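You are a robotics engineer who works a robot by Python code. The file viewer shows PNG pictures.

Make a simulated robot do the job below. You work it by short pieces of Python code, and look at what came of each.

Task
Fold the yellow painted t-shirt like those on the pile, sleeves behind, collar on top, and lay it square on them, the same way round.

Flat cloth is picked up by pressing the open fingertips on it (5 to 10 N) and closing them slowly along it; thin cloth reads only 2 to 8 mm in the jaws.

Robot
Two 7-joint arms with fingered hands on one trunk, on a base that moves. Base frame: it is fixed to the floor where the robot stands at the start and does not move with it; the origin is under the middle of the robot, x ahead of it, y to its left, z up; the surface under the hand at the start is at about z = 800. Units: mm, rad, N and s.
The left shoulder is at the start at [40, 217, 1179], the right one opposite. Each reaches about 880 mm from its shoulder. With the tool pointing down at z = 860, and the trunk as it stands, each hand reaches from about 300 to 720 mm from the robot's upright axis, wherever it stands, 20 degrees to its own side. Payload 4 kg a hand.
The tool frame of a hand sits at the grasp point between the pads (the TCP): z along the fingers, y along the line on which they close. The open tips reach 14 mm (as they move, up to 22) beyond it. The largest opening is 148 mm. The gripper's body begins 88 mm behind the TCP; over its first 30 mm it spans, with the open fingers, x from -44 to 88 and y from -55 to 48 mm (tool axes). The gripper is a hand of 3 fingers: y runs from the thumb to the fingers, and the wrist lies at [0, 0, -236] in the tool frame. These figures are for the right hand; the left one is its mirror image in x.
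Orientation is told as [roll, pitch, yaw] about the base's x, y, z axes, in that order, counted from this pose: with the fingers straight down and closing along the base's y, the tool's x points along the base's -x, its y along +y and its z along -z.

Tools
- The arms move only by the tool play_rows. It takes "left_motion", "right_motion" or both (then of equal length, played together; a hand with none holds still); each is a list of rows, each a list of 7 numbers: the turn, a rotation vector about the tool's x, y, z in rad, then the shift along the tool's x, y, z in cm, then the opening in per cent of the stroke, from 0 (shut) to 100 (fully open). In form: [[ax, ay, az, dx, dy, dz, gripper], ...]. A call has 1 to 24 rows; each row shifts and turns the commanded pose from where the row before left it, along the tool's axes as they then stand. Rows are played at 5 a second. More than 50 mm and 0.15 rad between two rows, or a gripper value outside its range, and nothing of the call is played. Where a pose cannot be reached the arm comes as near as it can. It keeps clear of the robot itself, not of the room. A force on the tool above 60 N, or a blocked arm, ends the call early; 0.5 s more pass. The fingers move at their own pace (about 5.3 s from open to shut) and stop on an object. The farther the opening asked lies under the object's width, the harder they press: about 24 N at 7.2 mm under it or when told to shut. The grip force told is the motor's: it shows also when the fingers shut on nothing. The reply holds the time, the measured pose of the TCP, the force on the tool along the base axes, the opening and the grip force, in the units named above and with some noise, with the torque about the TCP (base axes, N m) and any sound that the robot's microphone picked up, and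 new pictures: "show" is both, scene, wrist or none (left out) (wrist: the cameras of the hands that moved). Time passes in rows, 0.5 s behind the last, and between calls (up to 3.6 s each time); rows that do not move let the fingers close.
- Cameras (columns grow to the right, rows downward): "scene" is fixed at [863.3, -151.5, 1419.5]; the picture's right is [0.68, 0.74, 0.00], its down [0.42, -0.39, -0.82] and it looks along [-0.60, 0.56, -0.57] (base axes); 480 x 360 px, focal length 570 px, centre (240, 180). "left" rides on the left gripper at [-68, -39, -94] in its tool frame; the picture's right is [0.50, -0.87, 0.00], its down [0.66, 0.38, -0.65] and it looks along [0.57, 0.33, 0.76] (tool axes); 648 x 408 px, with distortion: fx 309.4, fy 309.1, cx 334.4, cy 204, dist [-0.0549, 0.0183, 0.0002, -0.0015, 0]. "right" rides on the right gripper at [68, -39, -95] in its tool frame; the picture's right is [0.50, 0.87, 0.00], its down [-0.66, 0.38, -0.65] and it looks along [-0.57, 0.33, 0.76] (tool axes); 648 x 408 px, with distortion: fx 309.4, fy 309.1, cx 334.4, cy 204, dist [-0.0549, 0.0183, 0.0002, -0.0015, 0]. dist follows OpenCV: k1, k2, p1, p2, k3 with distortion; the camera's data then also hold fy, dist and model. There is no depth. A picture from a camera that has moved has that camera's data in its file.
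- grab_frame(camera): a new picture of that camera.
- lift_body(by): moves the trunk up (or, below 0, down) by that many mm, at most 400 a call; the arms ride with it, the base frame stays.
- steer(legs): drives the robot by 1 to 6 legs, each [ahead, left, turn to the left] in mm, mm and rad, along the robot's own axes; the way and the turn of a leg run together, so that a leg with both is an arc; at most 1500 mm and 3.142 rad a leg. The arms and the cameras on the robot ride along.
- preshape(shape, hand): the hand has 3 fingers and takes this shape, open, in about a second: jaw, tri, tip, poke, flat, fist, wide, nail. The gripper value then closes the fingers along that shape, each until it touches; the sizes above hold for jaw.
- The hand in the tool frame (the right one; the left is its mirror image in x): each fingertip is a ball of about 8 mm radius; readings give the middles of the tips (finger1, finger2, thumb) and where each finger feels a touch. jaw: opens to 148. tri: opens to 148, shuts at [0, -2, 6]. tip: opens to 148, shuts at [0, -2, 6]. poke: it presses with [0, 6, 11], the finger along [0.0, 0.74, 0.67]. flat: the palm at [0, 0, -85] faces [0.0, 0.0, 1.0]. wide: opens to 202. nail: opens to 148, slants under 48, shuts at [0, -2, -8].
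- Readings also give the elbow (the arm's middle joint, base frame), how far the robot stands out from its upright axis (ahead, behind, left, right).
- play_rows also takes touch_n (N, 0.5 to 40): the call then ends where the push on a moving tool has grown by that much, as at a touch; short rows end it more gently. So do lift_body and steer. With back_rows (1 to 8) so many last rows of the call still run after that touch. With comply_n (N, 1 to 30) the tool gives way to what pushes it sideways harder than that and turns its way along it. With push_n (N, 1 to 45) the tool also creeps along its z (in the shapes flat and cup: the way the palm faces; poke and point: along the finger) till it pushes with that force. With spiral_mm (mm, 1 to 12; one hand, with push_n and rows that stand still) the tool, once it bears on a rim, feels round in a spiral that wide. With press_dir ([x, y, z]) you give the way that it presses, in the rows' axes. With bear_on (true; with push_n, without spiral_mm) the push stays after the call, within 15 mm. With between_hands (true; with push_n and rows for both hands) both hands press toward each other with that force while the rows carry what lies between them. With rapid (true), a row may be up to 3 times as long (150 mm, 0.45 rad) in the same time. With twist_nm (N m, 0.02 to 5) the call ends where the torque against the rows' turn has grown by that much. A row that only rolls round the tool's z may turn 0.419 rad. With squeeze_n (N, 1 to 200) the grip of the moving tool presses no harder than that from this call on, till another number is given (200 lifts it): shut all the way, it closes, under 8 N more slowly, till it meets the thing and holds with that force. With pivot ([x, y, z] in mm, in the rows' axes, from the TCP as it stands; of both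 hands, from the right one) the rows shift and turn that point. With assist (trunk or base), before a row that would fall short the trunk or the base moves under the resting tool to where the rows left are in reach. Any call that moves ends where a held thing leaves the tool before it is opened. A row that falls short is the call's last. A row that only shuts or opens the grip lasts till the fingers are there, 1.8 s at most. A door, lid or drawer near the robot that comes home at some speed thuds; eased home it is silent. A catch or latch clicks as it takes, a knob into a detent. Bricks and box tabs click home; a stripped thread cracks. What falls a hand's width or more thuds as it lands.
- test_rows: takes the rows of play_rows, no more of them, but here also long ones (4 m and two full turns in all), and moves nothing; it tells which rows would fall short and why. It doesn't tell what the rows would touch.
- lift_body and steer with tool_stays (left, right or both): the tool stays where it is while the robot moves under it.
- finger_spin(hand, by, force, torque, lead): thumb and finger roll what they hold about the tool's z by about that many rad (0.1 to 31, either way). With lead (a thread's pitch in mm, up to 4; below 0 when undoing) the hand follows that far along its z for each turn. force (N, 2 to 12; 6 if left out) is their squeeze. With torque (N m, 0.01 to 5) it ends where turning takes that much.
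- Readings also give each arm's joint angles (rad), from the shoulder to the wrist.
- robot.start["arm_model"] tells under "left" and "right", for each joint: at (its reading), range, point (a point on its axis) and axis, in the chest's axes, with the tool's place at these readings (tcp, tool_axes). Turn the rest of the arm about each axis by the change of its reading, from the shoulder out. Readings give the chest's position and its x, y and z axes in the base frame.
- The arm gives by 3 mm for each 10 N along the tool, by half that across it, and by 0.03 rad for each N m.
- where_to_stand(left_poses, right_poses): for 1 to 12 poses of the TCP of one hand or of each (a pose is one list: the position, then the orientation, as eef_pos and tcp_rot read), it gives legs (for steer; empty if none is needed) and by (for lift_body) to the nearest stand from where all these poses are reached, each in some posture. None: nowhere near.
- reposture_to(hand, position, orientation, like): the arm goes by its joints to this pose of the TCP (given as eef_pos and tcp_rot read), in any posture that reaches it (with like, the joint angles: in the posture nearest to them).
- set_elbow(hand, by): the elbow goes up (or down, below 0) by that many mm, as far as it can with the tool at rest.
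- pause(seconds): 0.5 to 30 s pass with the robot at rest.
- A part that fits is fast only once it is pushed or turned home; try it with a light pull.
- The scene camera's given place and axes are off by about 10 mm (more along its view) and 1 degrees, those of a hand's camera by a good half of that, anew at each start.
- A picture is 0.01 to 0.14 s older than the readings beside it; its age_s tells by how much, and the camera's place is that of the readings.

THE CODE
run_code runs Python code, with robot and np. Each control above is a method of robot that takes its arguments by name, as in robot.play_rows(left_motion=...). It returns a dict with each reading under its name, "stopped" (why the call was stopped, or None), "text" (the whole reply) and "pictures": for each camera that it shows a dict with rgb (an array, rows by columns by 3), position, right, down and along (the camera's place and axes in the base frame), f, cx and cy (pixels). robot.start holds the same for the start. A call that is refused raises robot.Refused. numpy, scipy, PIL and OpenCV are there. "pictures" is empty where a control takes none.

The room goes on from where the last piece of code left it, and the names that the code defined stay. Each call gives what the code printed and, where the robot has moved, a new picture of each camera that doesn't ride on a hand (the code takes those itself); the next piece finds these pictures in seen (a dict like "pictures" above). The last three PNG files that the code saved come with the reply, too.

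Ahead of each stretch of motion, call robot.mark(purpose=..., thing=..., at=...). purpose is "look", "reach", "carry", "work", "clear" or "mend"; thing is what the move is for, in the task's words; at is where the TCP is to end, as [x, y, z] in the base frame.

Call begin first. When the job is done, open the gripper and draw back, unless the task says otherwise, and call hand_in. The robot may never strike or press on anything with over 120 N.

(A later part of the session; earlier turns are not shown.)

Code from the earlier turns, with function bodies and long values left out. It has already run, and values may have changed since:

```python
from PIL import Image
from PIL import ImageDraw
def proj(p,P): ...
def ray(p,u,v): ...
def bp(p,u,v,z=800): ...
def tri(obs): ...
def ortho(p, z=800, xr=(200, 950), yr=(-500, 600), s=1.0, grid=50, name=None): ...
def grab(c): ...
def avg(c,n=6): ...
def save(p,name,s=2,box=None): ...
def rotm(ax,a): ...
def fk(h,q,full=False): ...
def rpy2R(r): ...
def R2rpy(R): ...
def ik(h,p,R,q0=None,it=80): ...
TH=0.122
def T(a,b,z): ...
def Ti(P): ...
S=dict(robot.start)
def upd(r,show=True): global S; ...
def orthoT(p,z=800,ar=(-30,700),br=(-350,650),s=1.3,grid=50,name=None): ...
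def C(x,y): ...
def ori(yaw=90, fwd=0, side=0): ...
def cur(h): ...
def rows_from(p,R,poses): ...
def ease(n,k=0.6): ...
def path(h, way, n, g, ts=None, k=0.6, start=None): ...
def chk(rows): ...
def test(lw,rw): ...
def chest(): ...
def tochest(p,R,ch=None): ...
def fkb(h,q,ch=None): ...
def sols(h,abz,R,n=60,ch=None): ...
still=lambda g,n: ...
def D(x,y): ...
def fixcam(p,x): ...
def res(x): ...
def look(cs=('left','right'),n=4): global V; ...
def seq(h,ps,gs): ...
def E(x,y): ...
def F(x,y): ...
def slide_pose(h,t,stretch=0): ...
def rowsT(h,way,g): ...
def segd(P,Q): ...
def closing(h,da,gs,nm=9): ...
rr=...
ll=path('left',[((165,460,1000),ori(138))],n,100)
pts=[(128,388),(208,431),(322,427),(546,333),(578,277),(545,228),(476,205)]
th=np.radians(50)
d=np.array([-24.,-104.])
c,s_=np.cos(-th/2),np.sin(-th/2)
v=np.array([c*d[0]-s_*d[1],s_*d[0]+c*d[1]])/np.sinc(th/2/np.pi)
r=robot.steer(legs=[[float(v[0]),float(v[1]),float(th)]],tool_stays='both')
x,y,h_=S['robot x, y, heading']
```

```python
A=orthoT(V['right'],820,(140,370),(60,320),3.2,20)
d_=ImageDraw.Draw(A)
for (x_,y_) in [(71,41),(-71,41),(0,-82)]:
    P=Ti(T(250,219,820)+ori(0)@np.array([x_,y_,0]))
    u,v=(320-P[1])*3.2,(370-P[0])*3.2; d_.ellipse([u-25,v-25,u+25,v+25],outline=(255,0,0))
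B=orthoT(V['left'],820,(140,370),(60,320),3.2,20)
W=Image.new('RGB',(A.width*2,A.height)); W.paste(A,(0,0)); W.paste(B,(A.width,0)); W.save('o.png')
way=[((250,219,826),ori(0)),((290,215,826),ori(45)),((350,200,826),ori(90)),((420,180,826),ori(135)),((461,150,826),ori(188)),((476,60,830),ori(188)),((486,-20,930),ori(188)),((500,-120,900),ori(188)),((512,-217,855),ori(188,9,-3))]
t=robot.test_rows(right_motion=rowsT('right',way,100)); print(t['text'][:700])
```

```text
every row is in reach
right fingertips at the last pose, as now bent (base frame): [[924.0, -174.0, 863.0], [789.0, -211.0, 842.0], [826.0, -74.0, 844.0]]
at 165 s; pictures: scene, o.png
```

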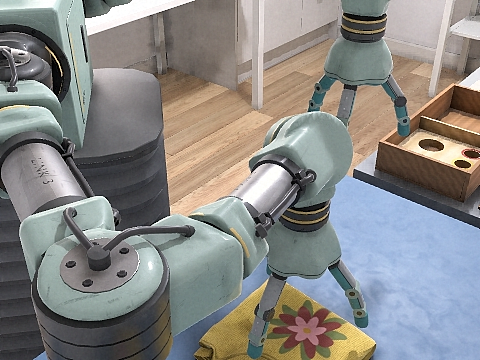

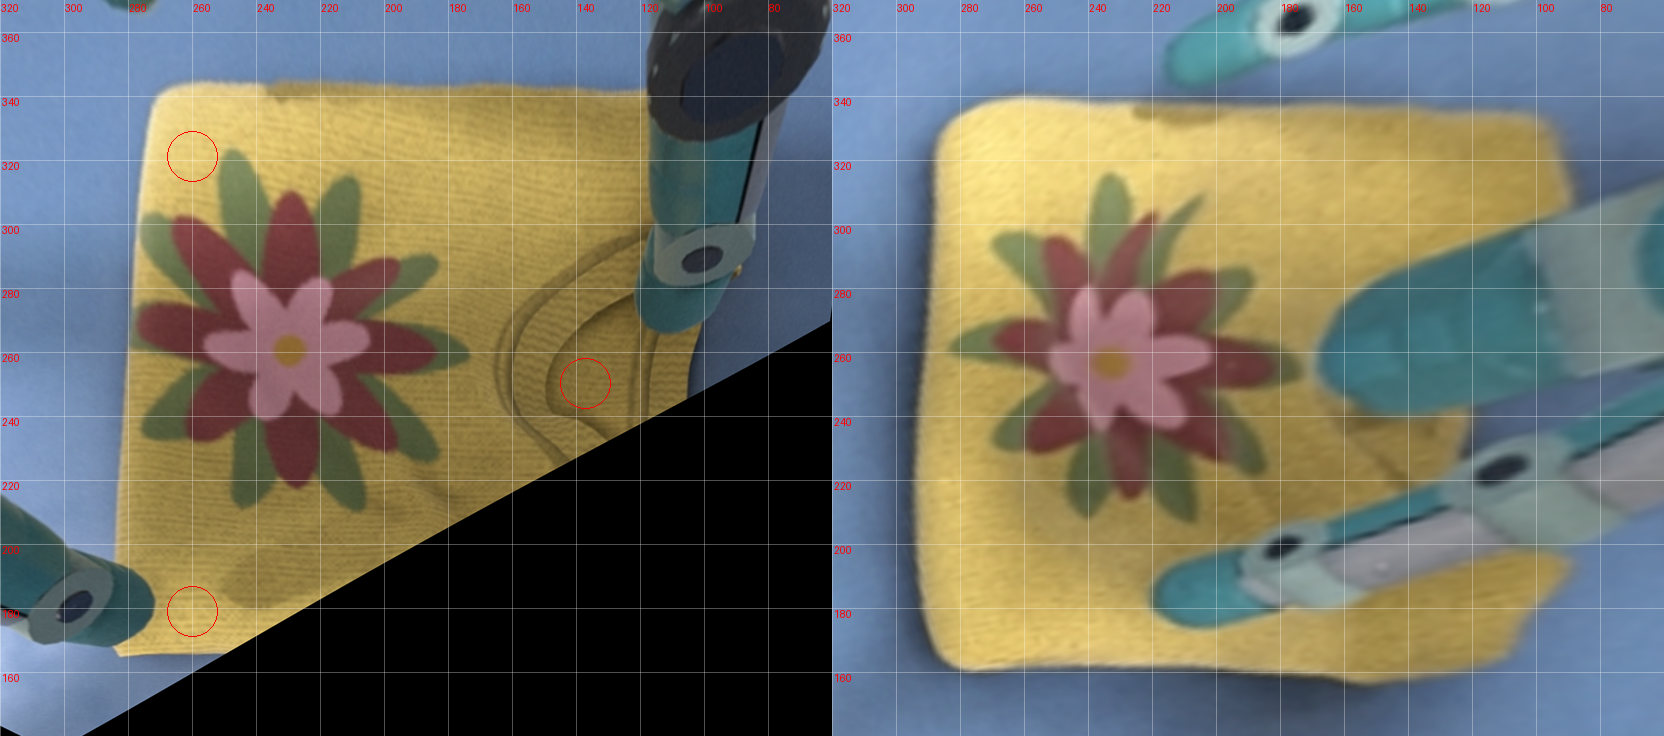

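```python
robot.mark(purpose='reach',thing='folded yellow t-shirt',at=list(T(251,214,824)))
rows=path('right',[((251,214,829),ori(0))],4,100); chk(rows)
r=robot.play_rows(right_motion=rows); upd(r)
r=robot.play_rows(right_motion=still(100,5),push_n=5); upd(r)
print(r.get('right_touch'),r['right_ft_torque'],r.get('right_mean force'))
look(('left','right'),3)
```

```text
t 167.2 stopped None base [20.5, 138.4, 0.974] chest z 1123.3
  left abz [171.9 453.5 999.7] rpy [ 1.00e-01 -1.00e-01  1.44e+02] F [-0.1, 0.5, -0.9] w 146.2 gf 0.0 elbow [148.0, 514.0, 1210.0]
  right abz [250.  214.6 829.4] rpy [0.1 0.1 6.6] F [0.2, 0.0, 1.4] w 148.0 gf 0.1 elbow [582.0, -32.0, 1094.0]
t 168.8 stopped None base [20.4, 138.5, 0.974] chest z 1123.3
  left abz [171.9 453.5 999.6] rpy [ 1.00e-01 -1.00e-01  1.44e+02] F [0.0, 0.4, -0.4] w 146.2 gf 0.1 elbow [148.0, 514.0, 1210.0]
  right abz [250.3 215.  826.5] rpy [0.2 0.1 6.6] F [0.1, 0.5, 1.5] w 147.8 gf 0.1 elbow [582.0, -32.0, 1093.0]
None [-0.09, -0.01, 0.01] [0.25, 0.17, 1.37]
at 169 s; pictures: scene, left.png, right.png
```

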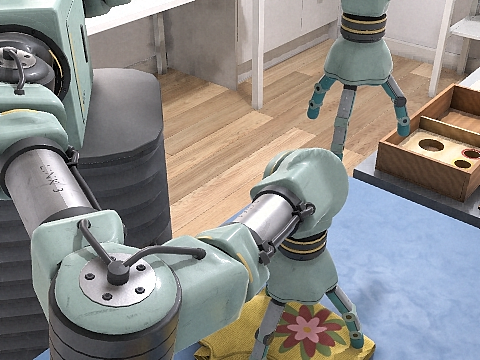

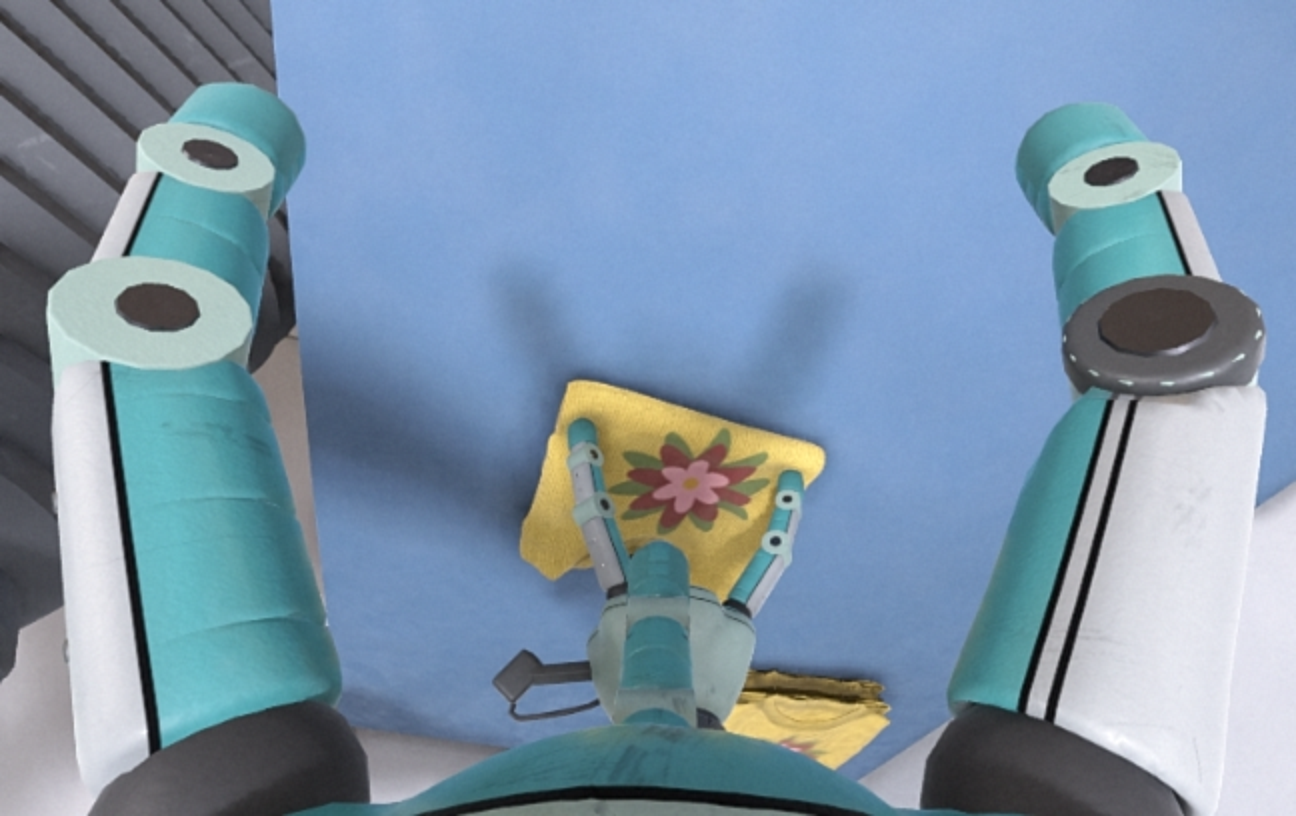

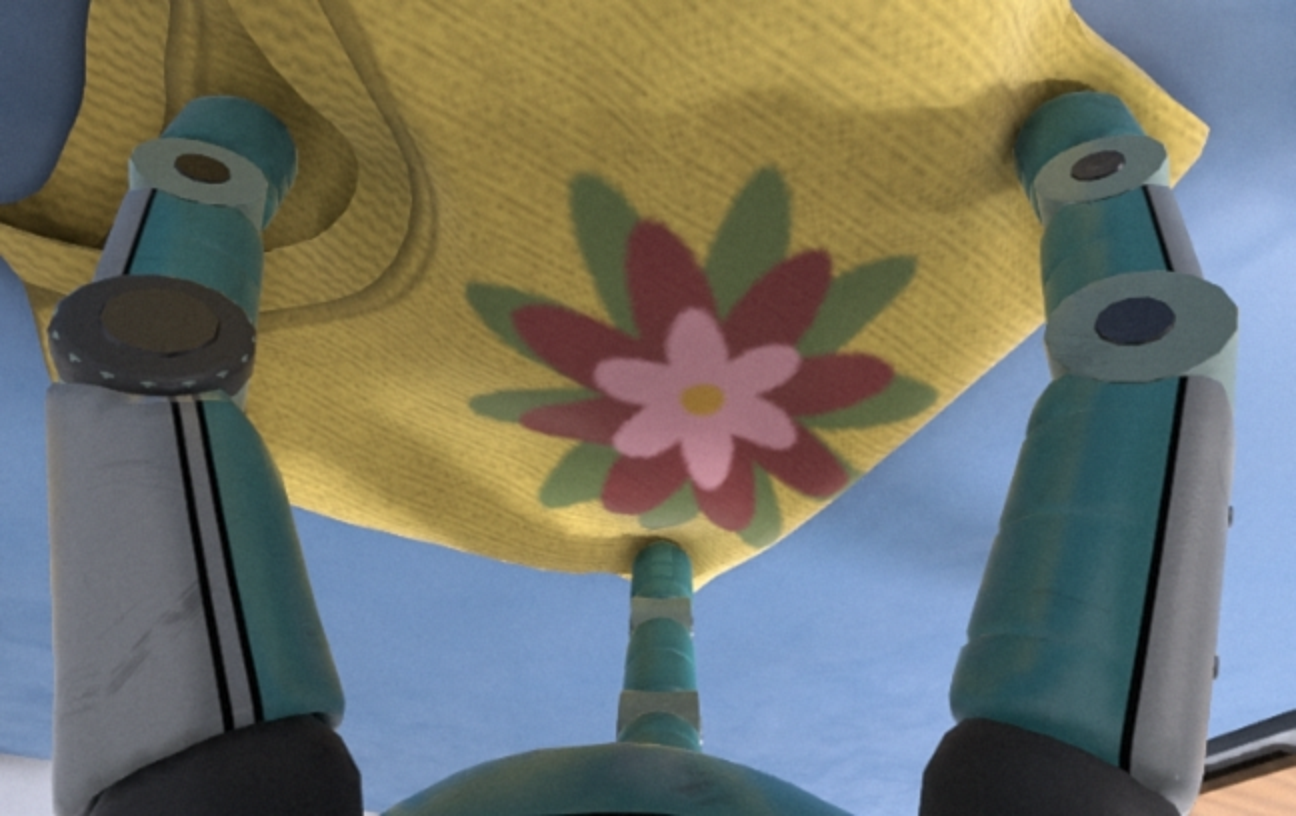

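```python
robot.mark(purpose='carry',thing='folded yellow t-shirt (turn it the same way round as the pile)',at=list(T(466,128,824)))
c0=np.array([251.,192.]); c1=np.array([463.,150.]); off=np.array([0,22.])
def spinpose(u,z):
    y=188*u; a=np.radians(y); Rz=np.array([[np.cos(a),-np.sin(a)],[np.sin(a),np.cos(a)]])
    p=c0+(c1-c0)*u+Rz@off
    return ((p[0],p[1],z),ori(y))
z=cur('right')[0][2]
us=0.5*np.clip(ease(18,0.6),0,1)
rows=still(100,6)+seq('right',[spinpose(u,z) for u in us],[100]*18); chk(rows)
r=robot.play_rows(right_motion=rows,push_n=5); upd(r)
print(r.get('right_touch'),r['right_ft_torque'])
look(('left','right','scene'),3)
```

```text
t 174.3 stopped None base [20.4, 138.5, 0.974] chest z 1123.3
  left abz [171.7 453.4 999.7] rpy [1.00e-01 0.00e+00 1.44e+02] F [-0.2, 0.5, -0.8] w 146.2 gf 0.0 elbow [148.0, 514.0, 1210.0]
  right abz [335.1 170.8 820.9] rpy [ 3.000e-01 -1.000e-01  1.015e+02] F [-1.1, 1.3, 4.6] w 148.0 gf 0.0 elbow [574.0, -63.0, 1107.0]
None [-0.06, 0.17, -0.07]
at 174 s; pictures: scene, left.png, right.png, scene.png
```

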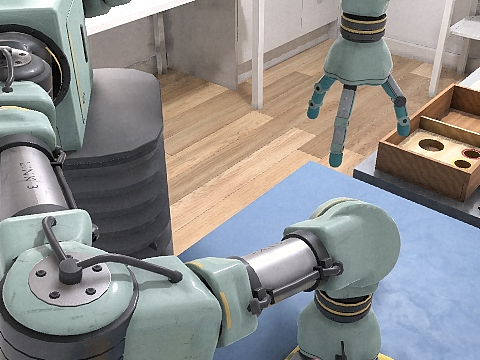

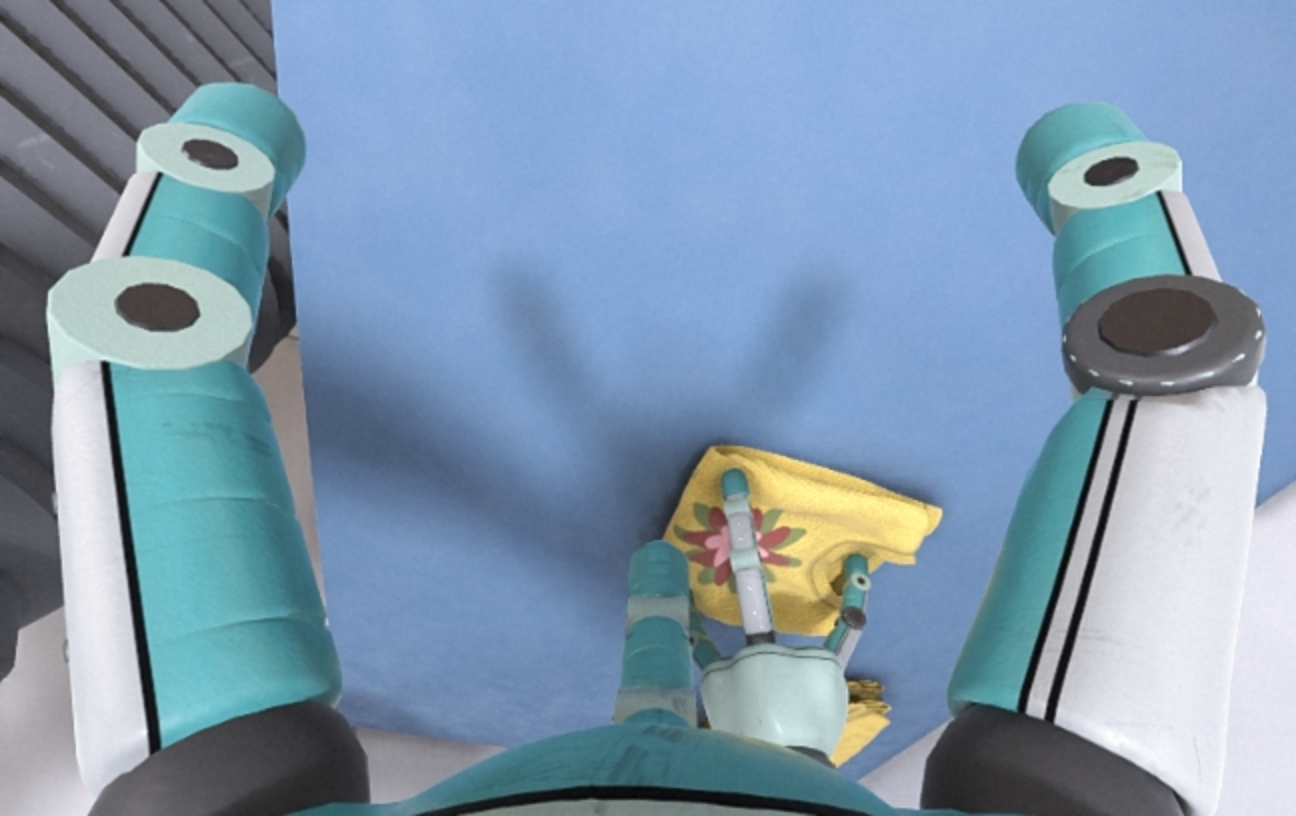

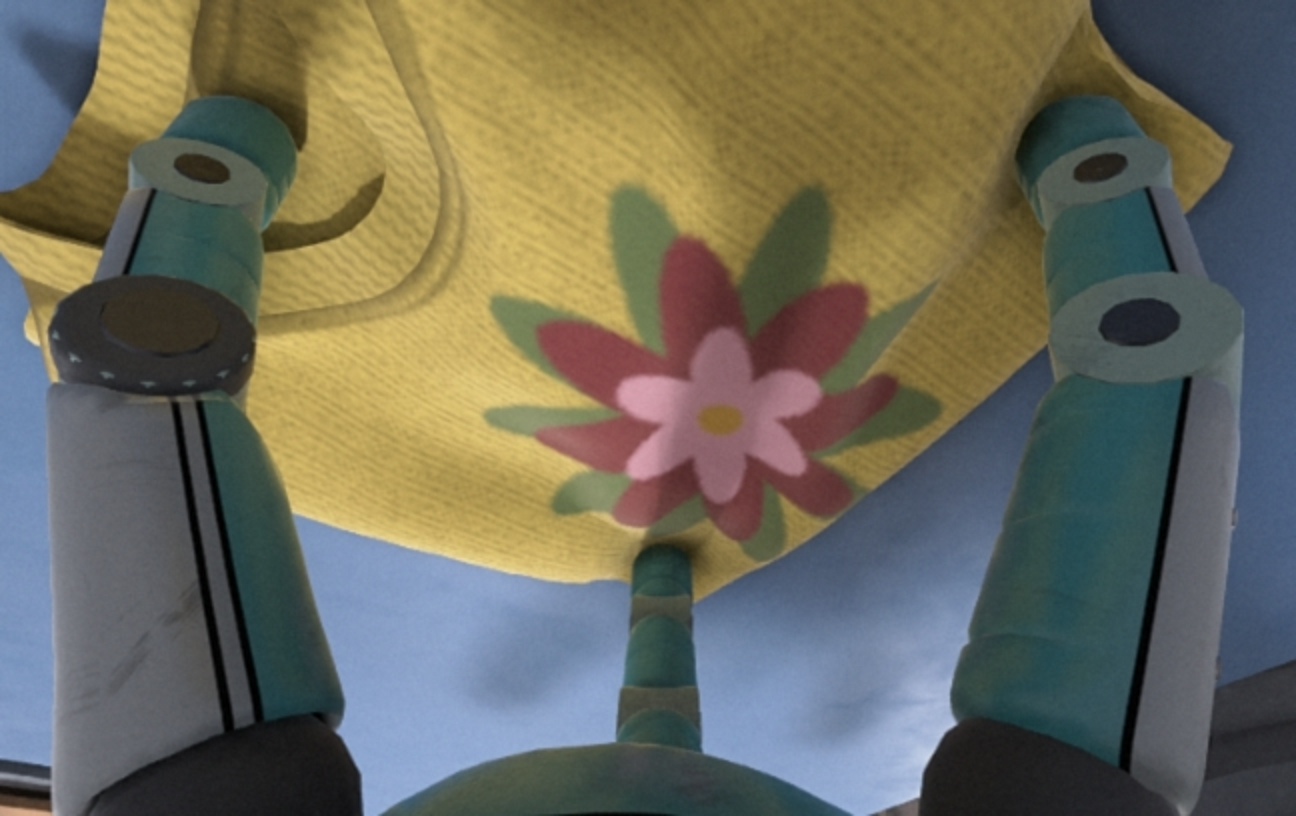

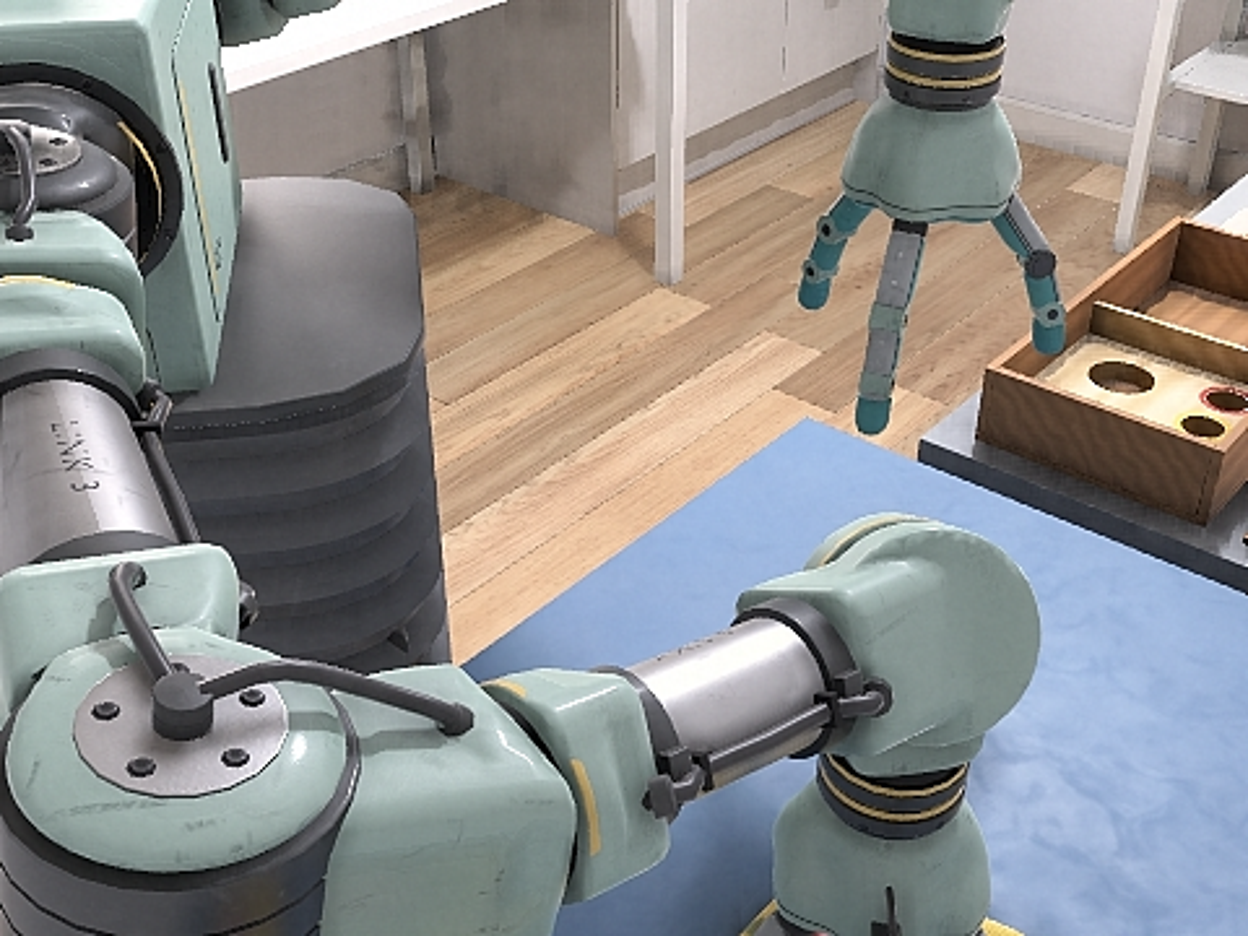

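```python
look((),8)
im=Image.fromarray(V['left']['rgb']).crop((320,205,490,335)).resize((1190,910),Image.BICUBIC); im.save('o2.png')
B=orthoT(V['left'],815,(230,490),(40,300),3.2,20); A=orthoT(V['right'],815,(230,490),(40,300),3.2,20)
W=Image.new('RGB',(A.width*2,A.height)); W.paste(A,(0,0)); W.paste(B,(A.width,0)); W.save('o.png')
```

```text
at 174 s; pictures: o2.png, o.png
```

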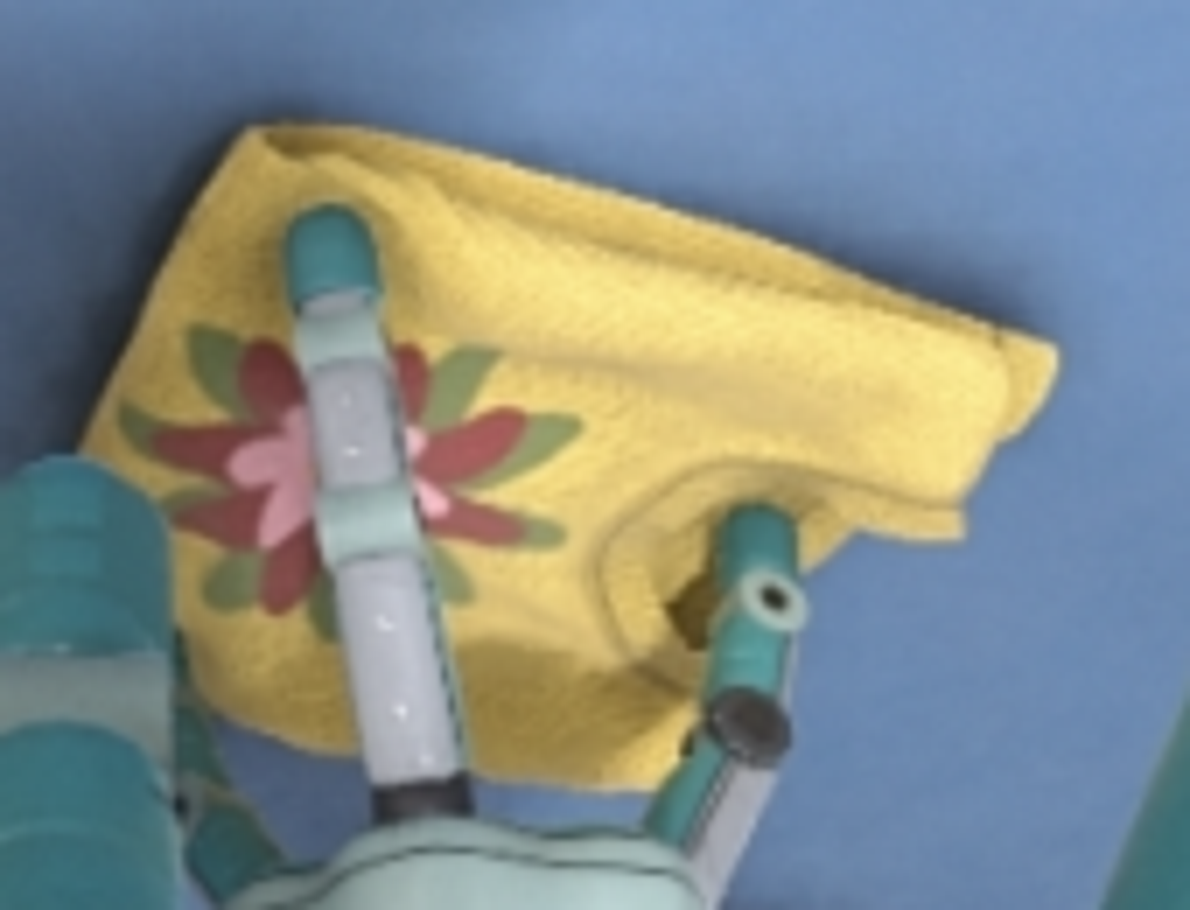

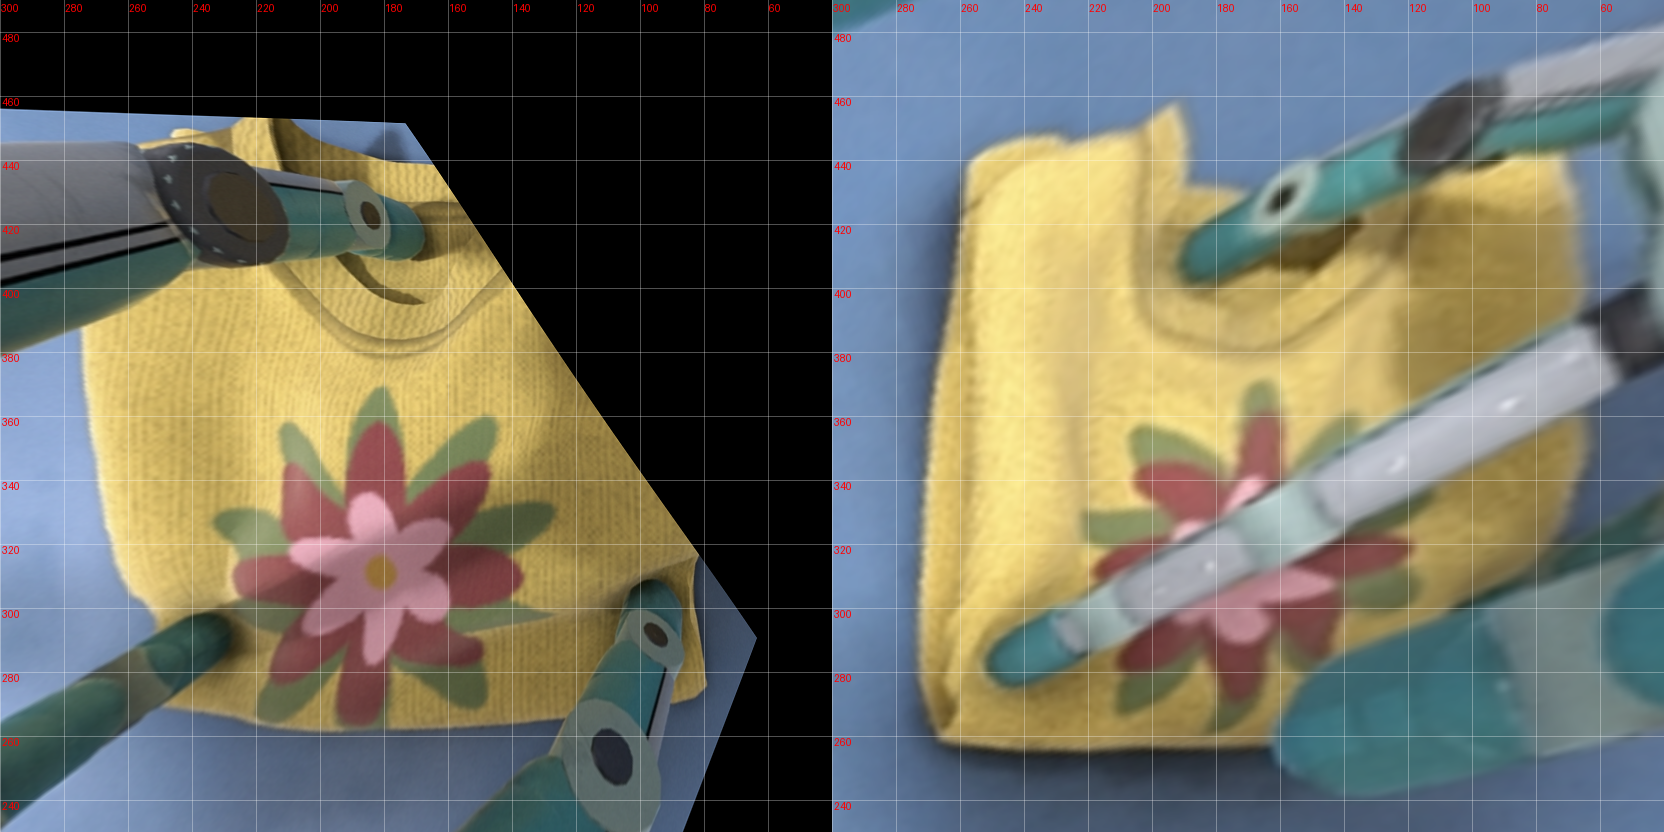

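```python
z=cur('right')[0][2]
us=0.5+0.5*np.clip(ease(18,0.6),0,1)
rows=seq('right',[spinpose(u,z) for u in us],[100]*18); chk(rows)
r=robot.play_rows(right_motion=rows,push_n=4); upd(r)
print(r.get('right_touch'),r['right_ft_torque'],Ti(np.array(S['right_elbow'])),np.round(S['right_joint angles'],2))
look(('left','right'),6)
B=orthoT(V['left'],815,(340,600),(20,280),3.2,20); A=orthoT(V['right'],815,(340,600),(20,280),3.2,20)
W=Image.new('RGB',(A.width*2,A.height)); W.paste(A,(0,0)); W.paste(B,(A.width,0)); W.save('o.png')
```

```text
t 178.5 stopped None base [20.4, 138.5, 0.974] chest z 1123.3
  left abz [171.7 453.6 999.8] rpy [1.00e-01 0.00e+00 1.44e+02] F [-0.1, 0.4, -0.7] w 146.2 gf 0.0 elbow [148.0, 515.0, 1210.0]
  right abz [466.  126.6 821.6] rpy [ 3.000e-01  1.000e-01 -1.653e+02] F [-0.2, -0.3, 4.1] w 148.0 gf 0.1 elbow [583.0, -34.0, 1111.0]
None [-0.04, 0.03, -0.09] [ 264.84800039  -66.7273309  1111.        ] [ 1.49  1.29 -1.68  1.32 -2.06  1.66 -1.32]
at 179 s; pictures: scene, left.png, right.png, o.png
```

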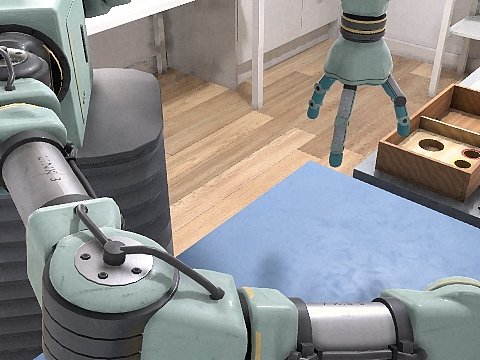

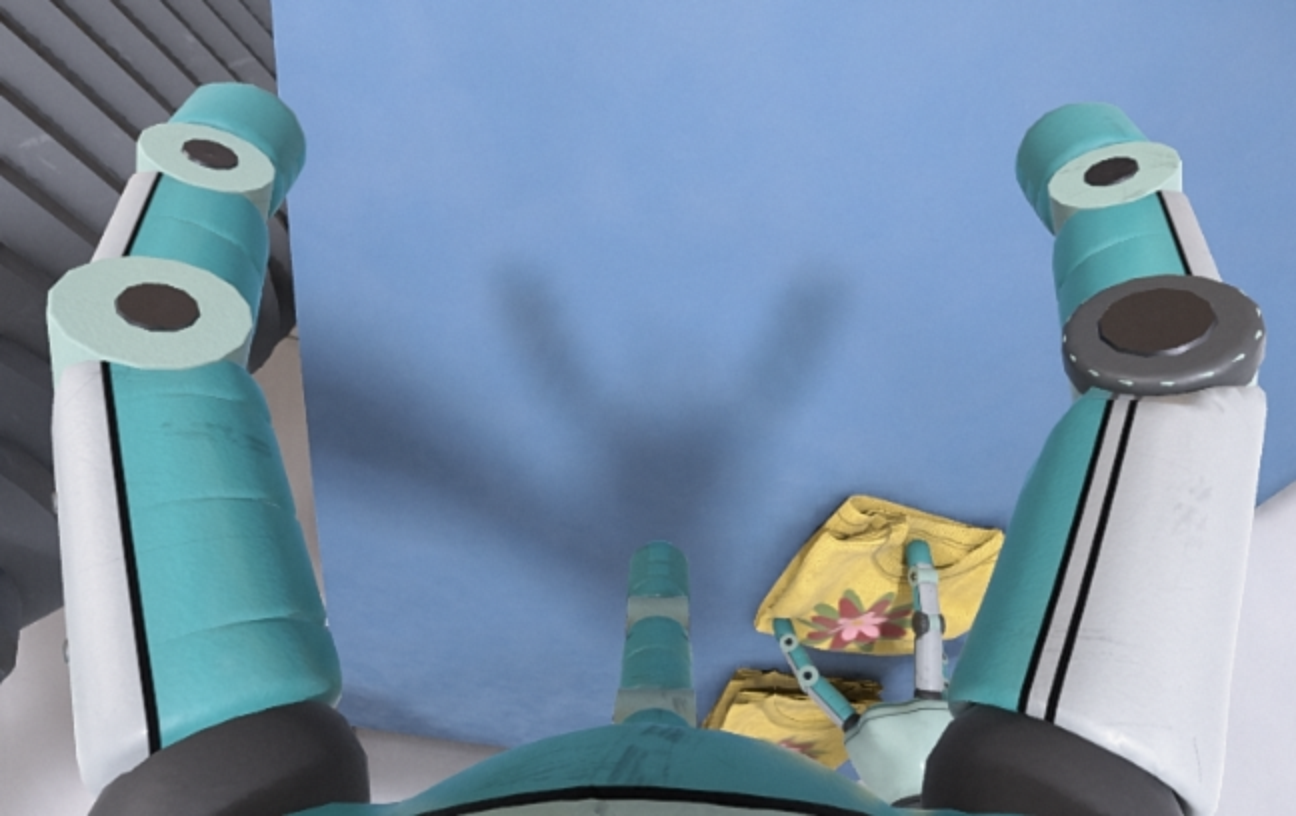

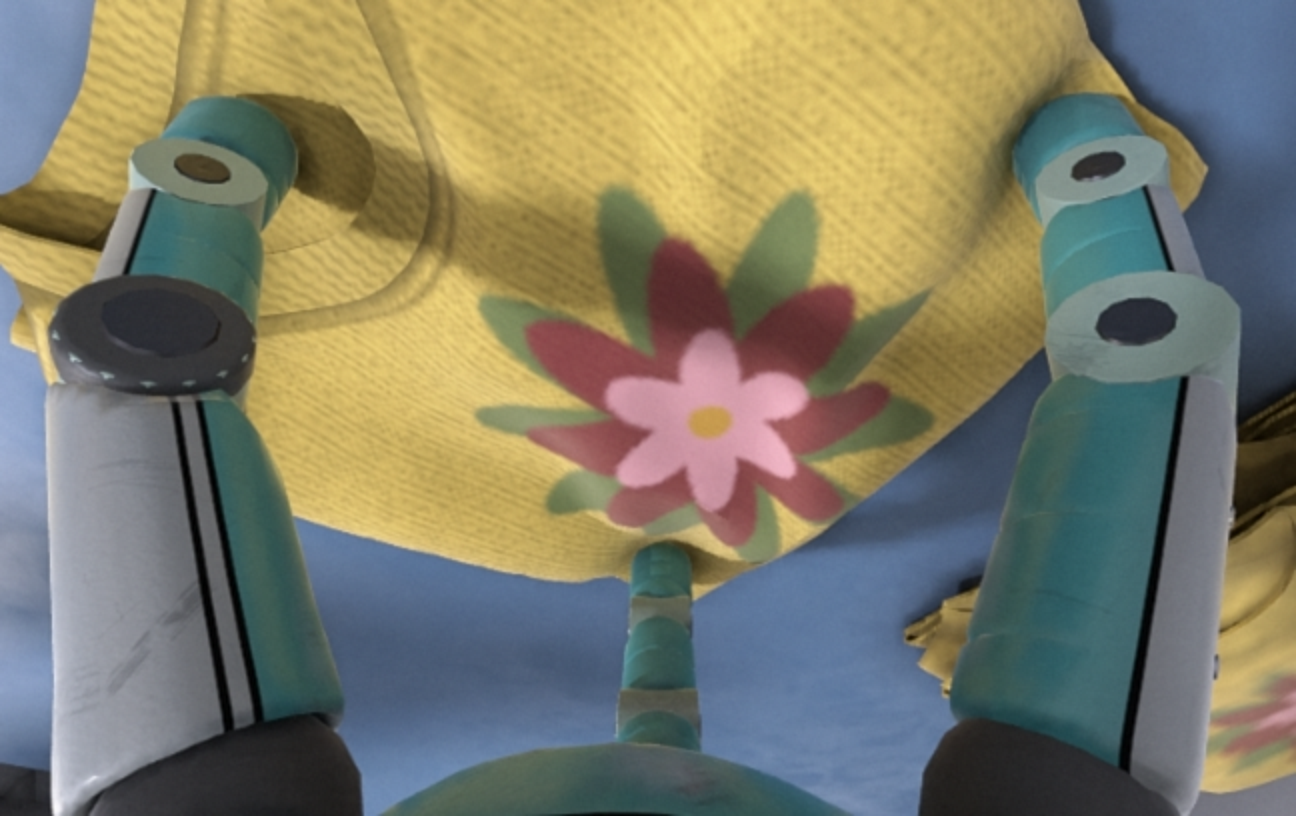

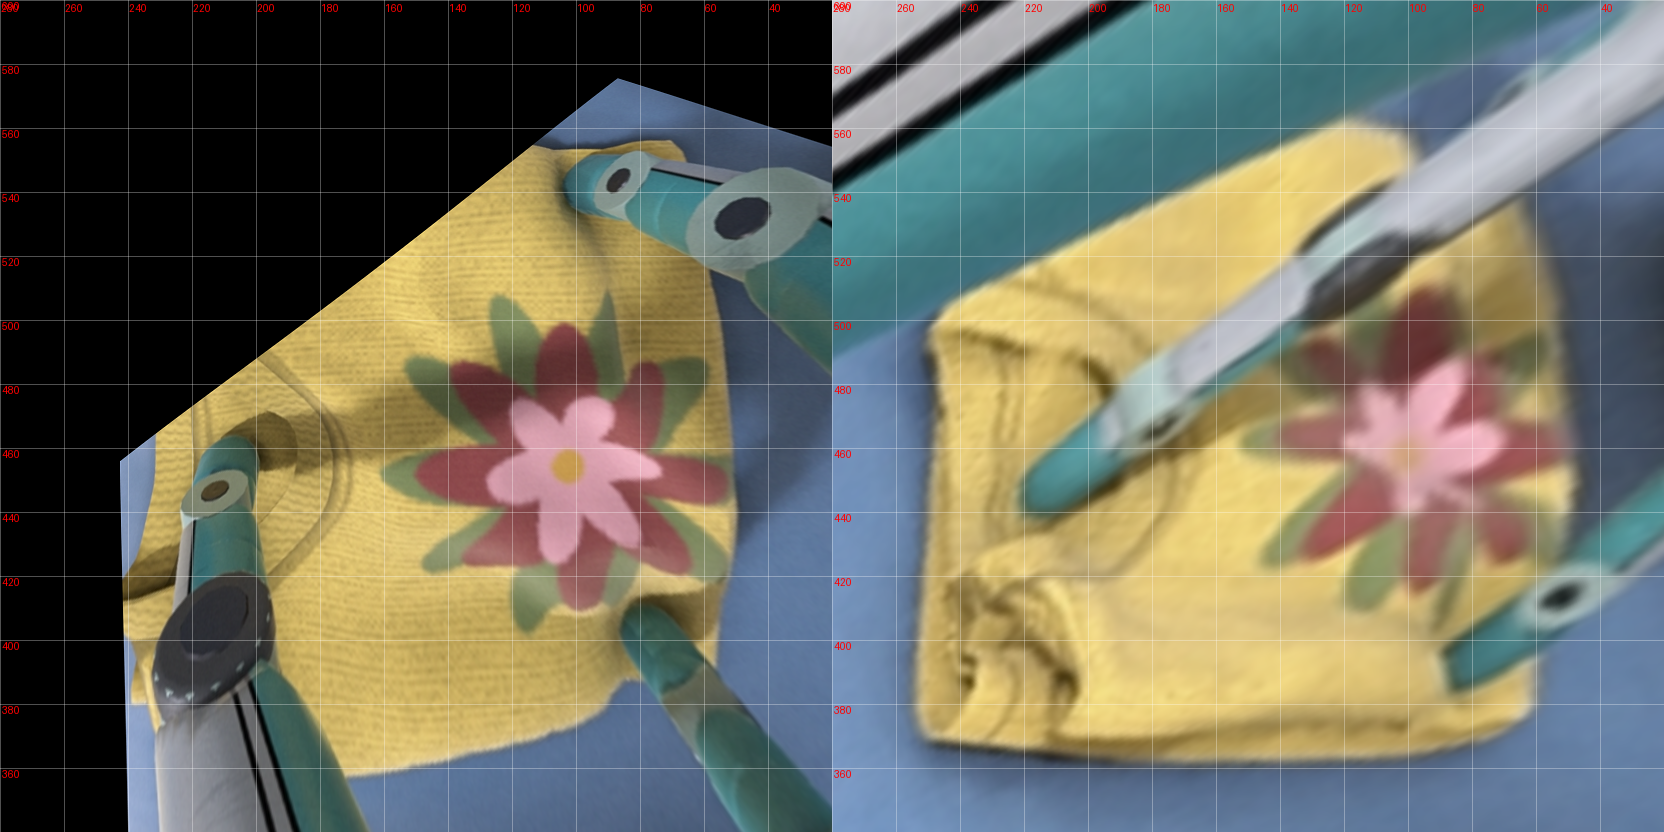

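```python
robot.mark(purpose='reach',thing='folded end of the yellow t-shirt',at=list(T(469,60,822)))
n=20
gs=[100,100,100]+list(np.linspace(95,34,17))
rows=path('right',[((466,126,850),ori(188)),((467,105,885),ori(188,0,2)),((469,64,890),ori(188,0,5))],n,gs,ts=[0,0.13,0.45,1],k=0.3); chk(rows)
r=robot.play_rows(right_motion=rows); upd(r)
look(('left','right'),6)
B=orthoT(V['left'],820,(340,600),(20,280),3.2,20); A=orthoT(V['right'],820,(340,600),(-40,220),3.2,20)
W=Image.new('RGB',(A.width*2,A.height)); W.paste(A,(0,0)); W.paste(B,(A.width,0)); W.save('o.png')
```

```text
t 183.2 stopped None base [20.4, 138.5, 0.974] chest z 1123.3
  left abz [172.  453.4 999.6] rpy [ 1.00e-01 -1.00e-01  1.44e+02] F [-0.2, 0.2, -0.9] w 146.2 gf 0.0 elbow [148.0, 515.0, 1210.0]
  right abz [469.4  64.5 889. ] rpy [  -5.1    0.9 -164.8] F [0.0, 0.1, 0.8] w 47.9 gf 0.0 elbow [564.0, -93.0, 1127.0]
at 183 s; pictures: scene, left.png, right.png, o.png
```

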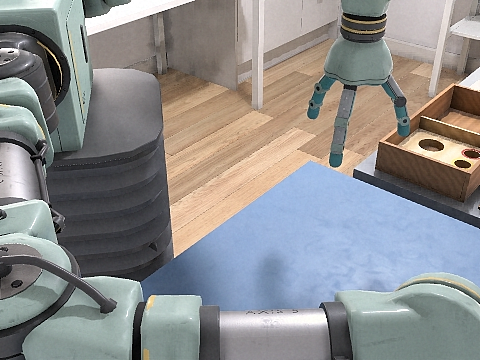

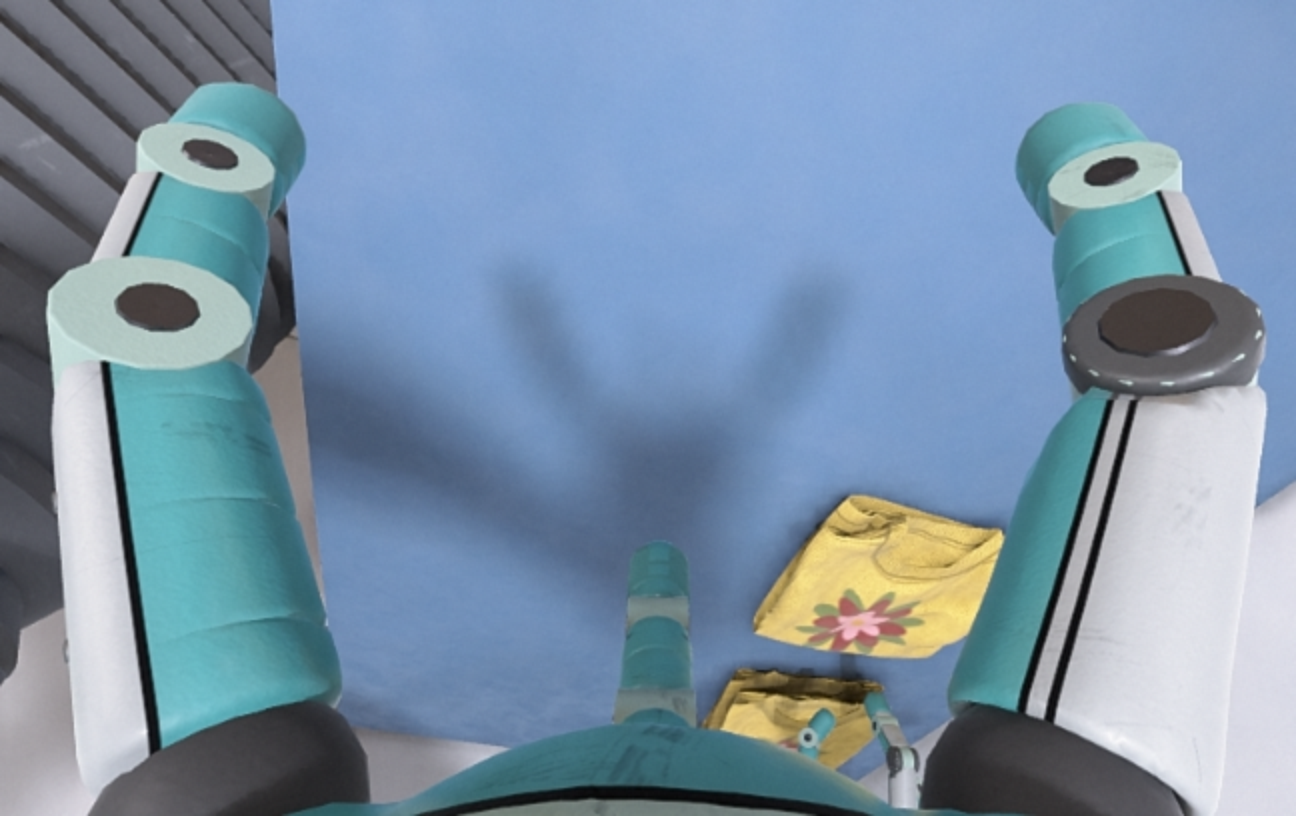

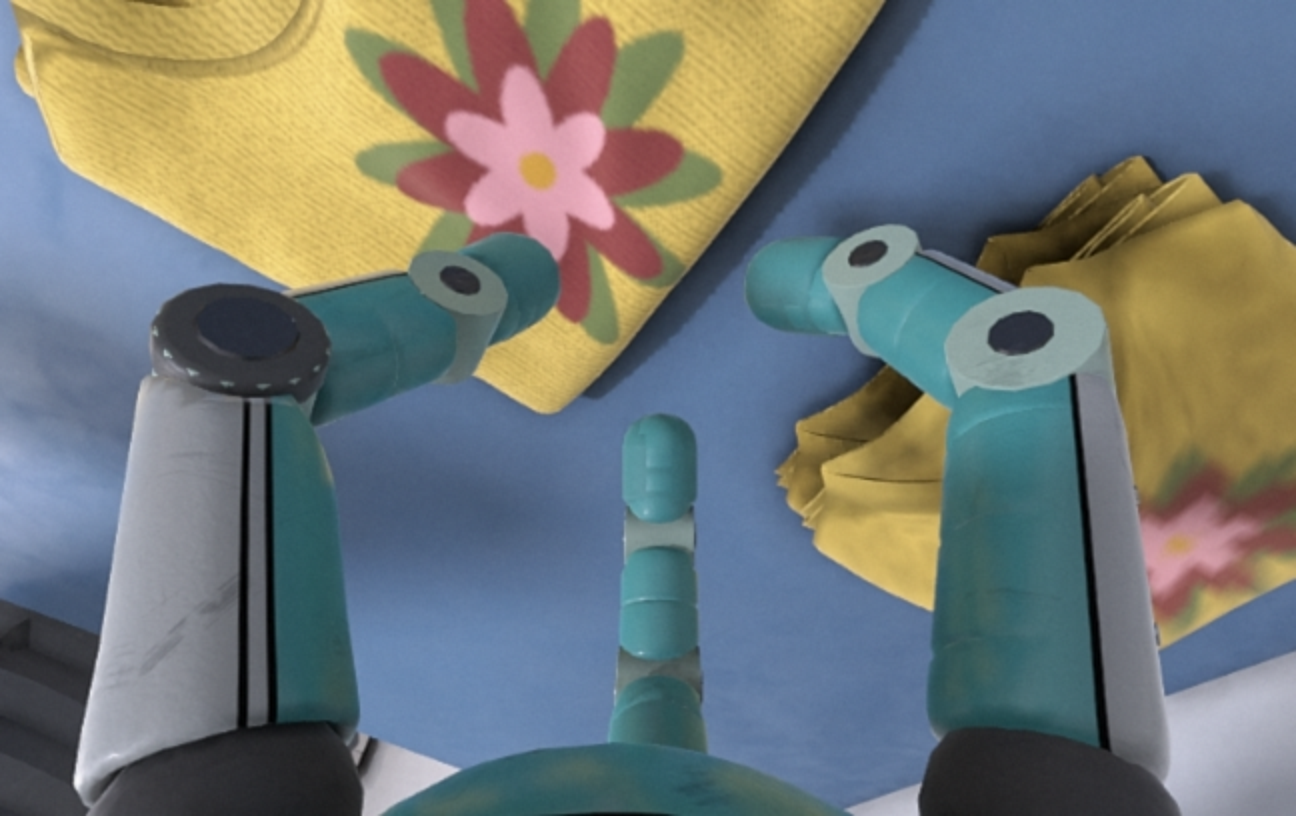

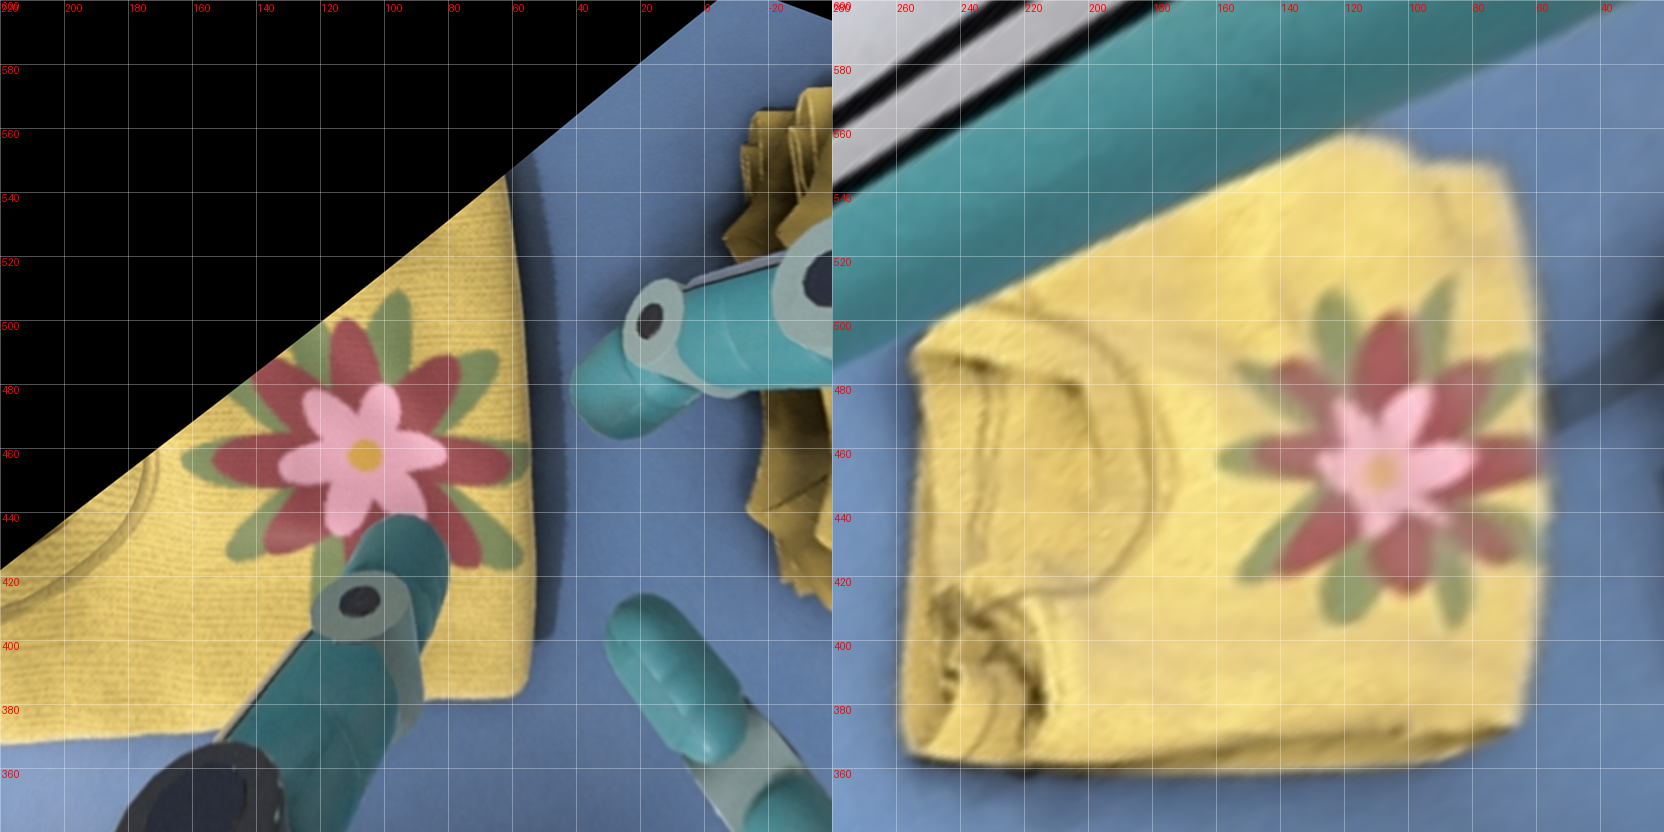

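```python
look((),10)
im=Image.fromarray(V['left']['rgb']).crop((345,235,515,385)).resize((1190,1050),Image.BICUBIC); im.save('o2.png')
A=orthoT(V['right'],830,(340,620),(-260,40),3.2,20); A.save('o.png')
VP1=V['right']; VL1=V['left']
```

```text
at 183 s; pictures: o2.png, o.png
```

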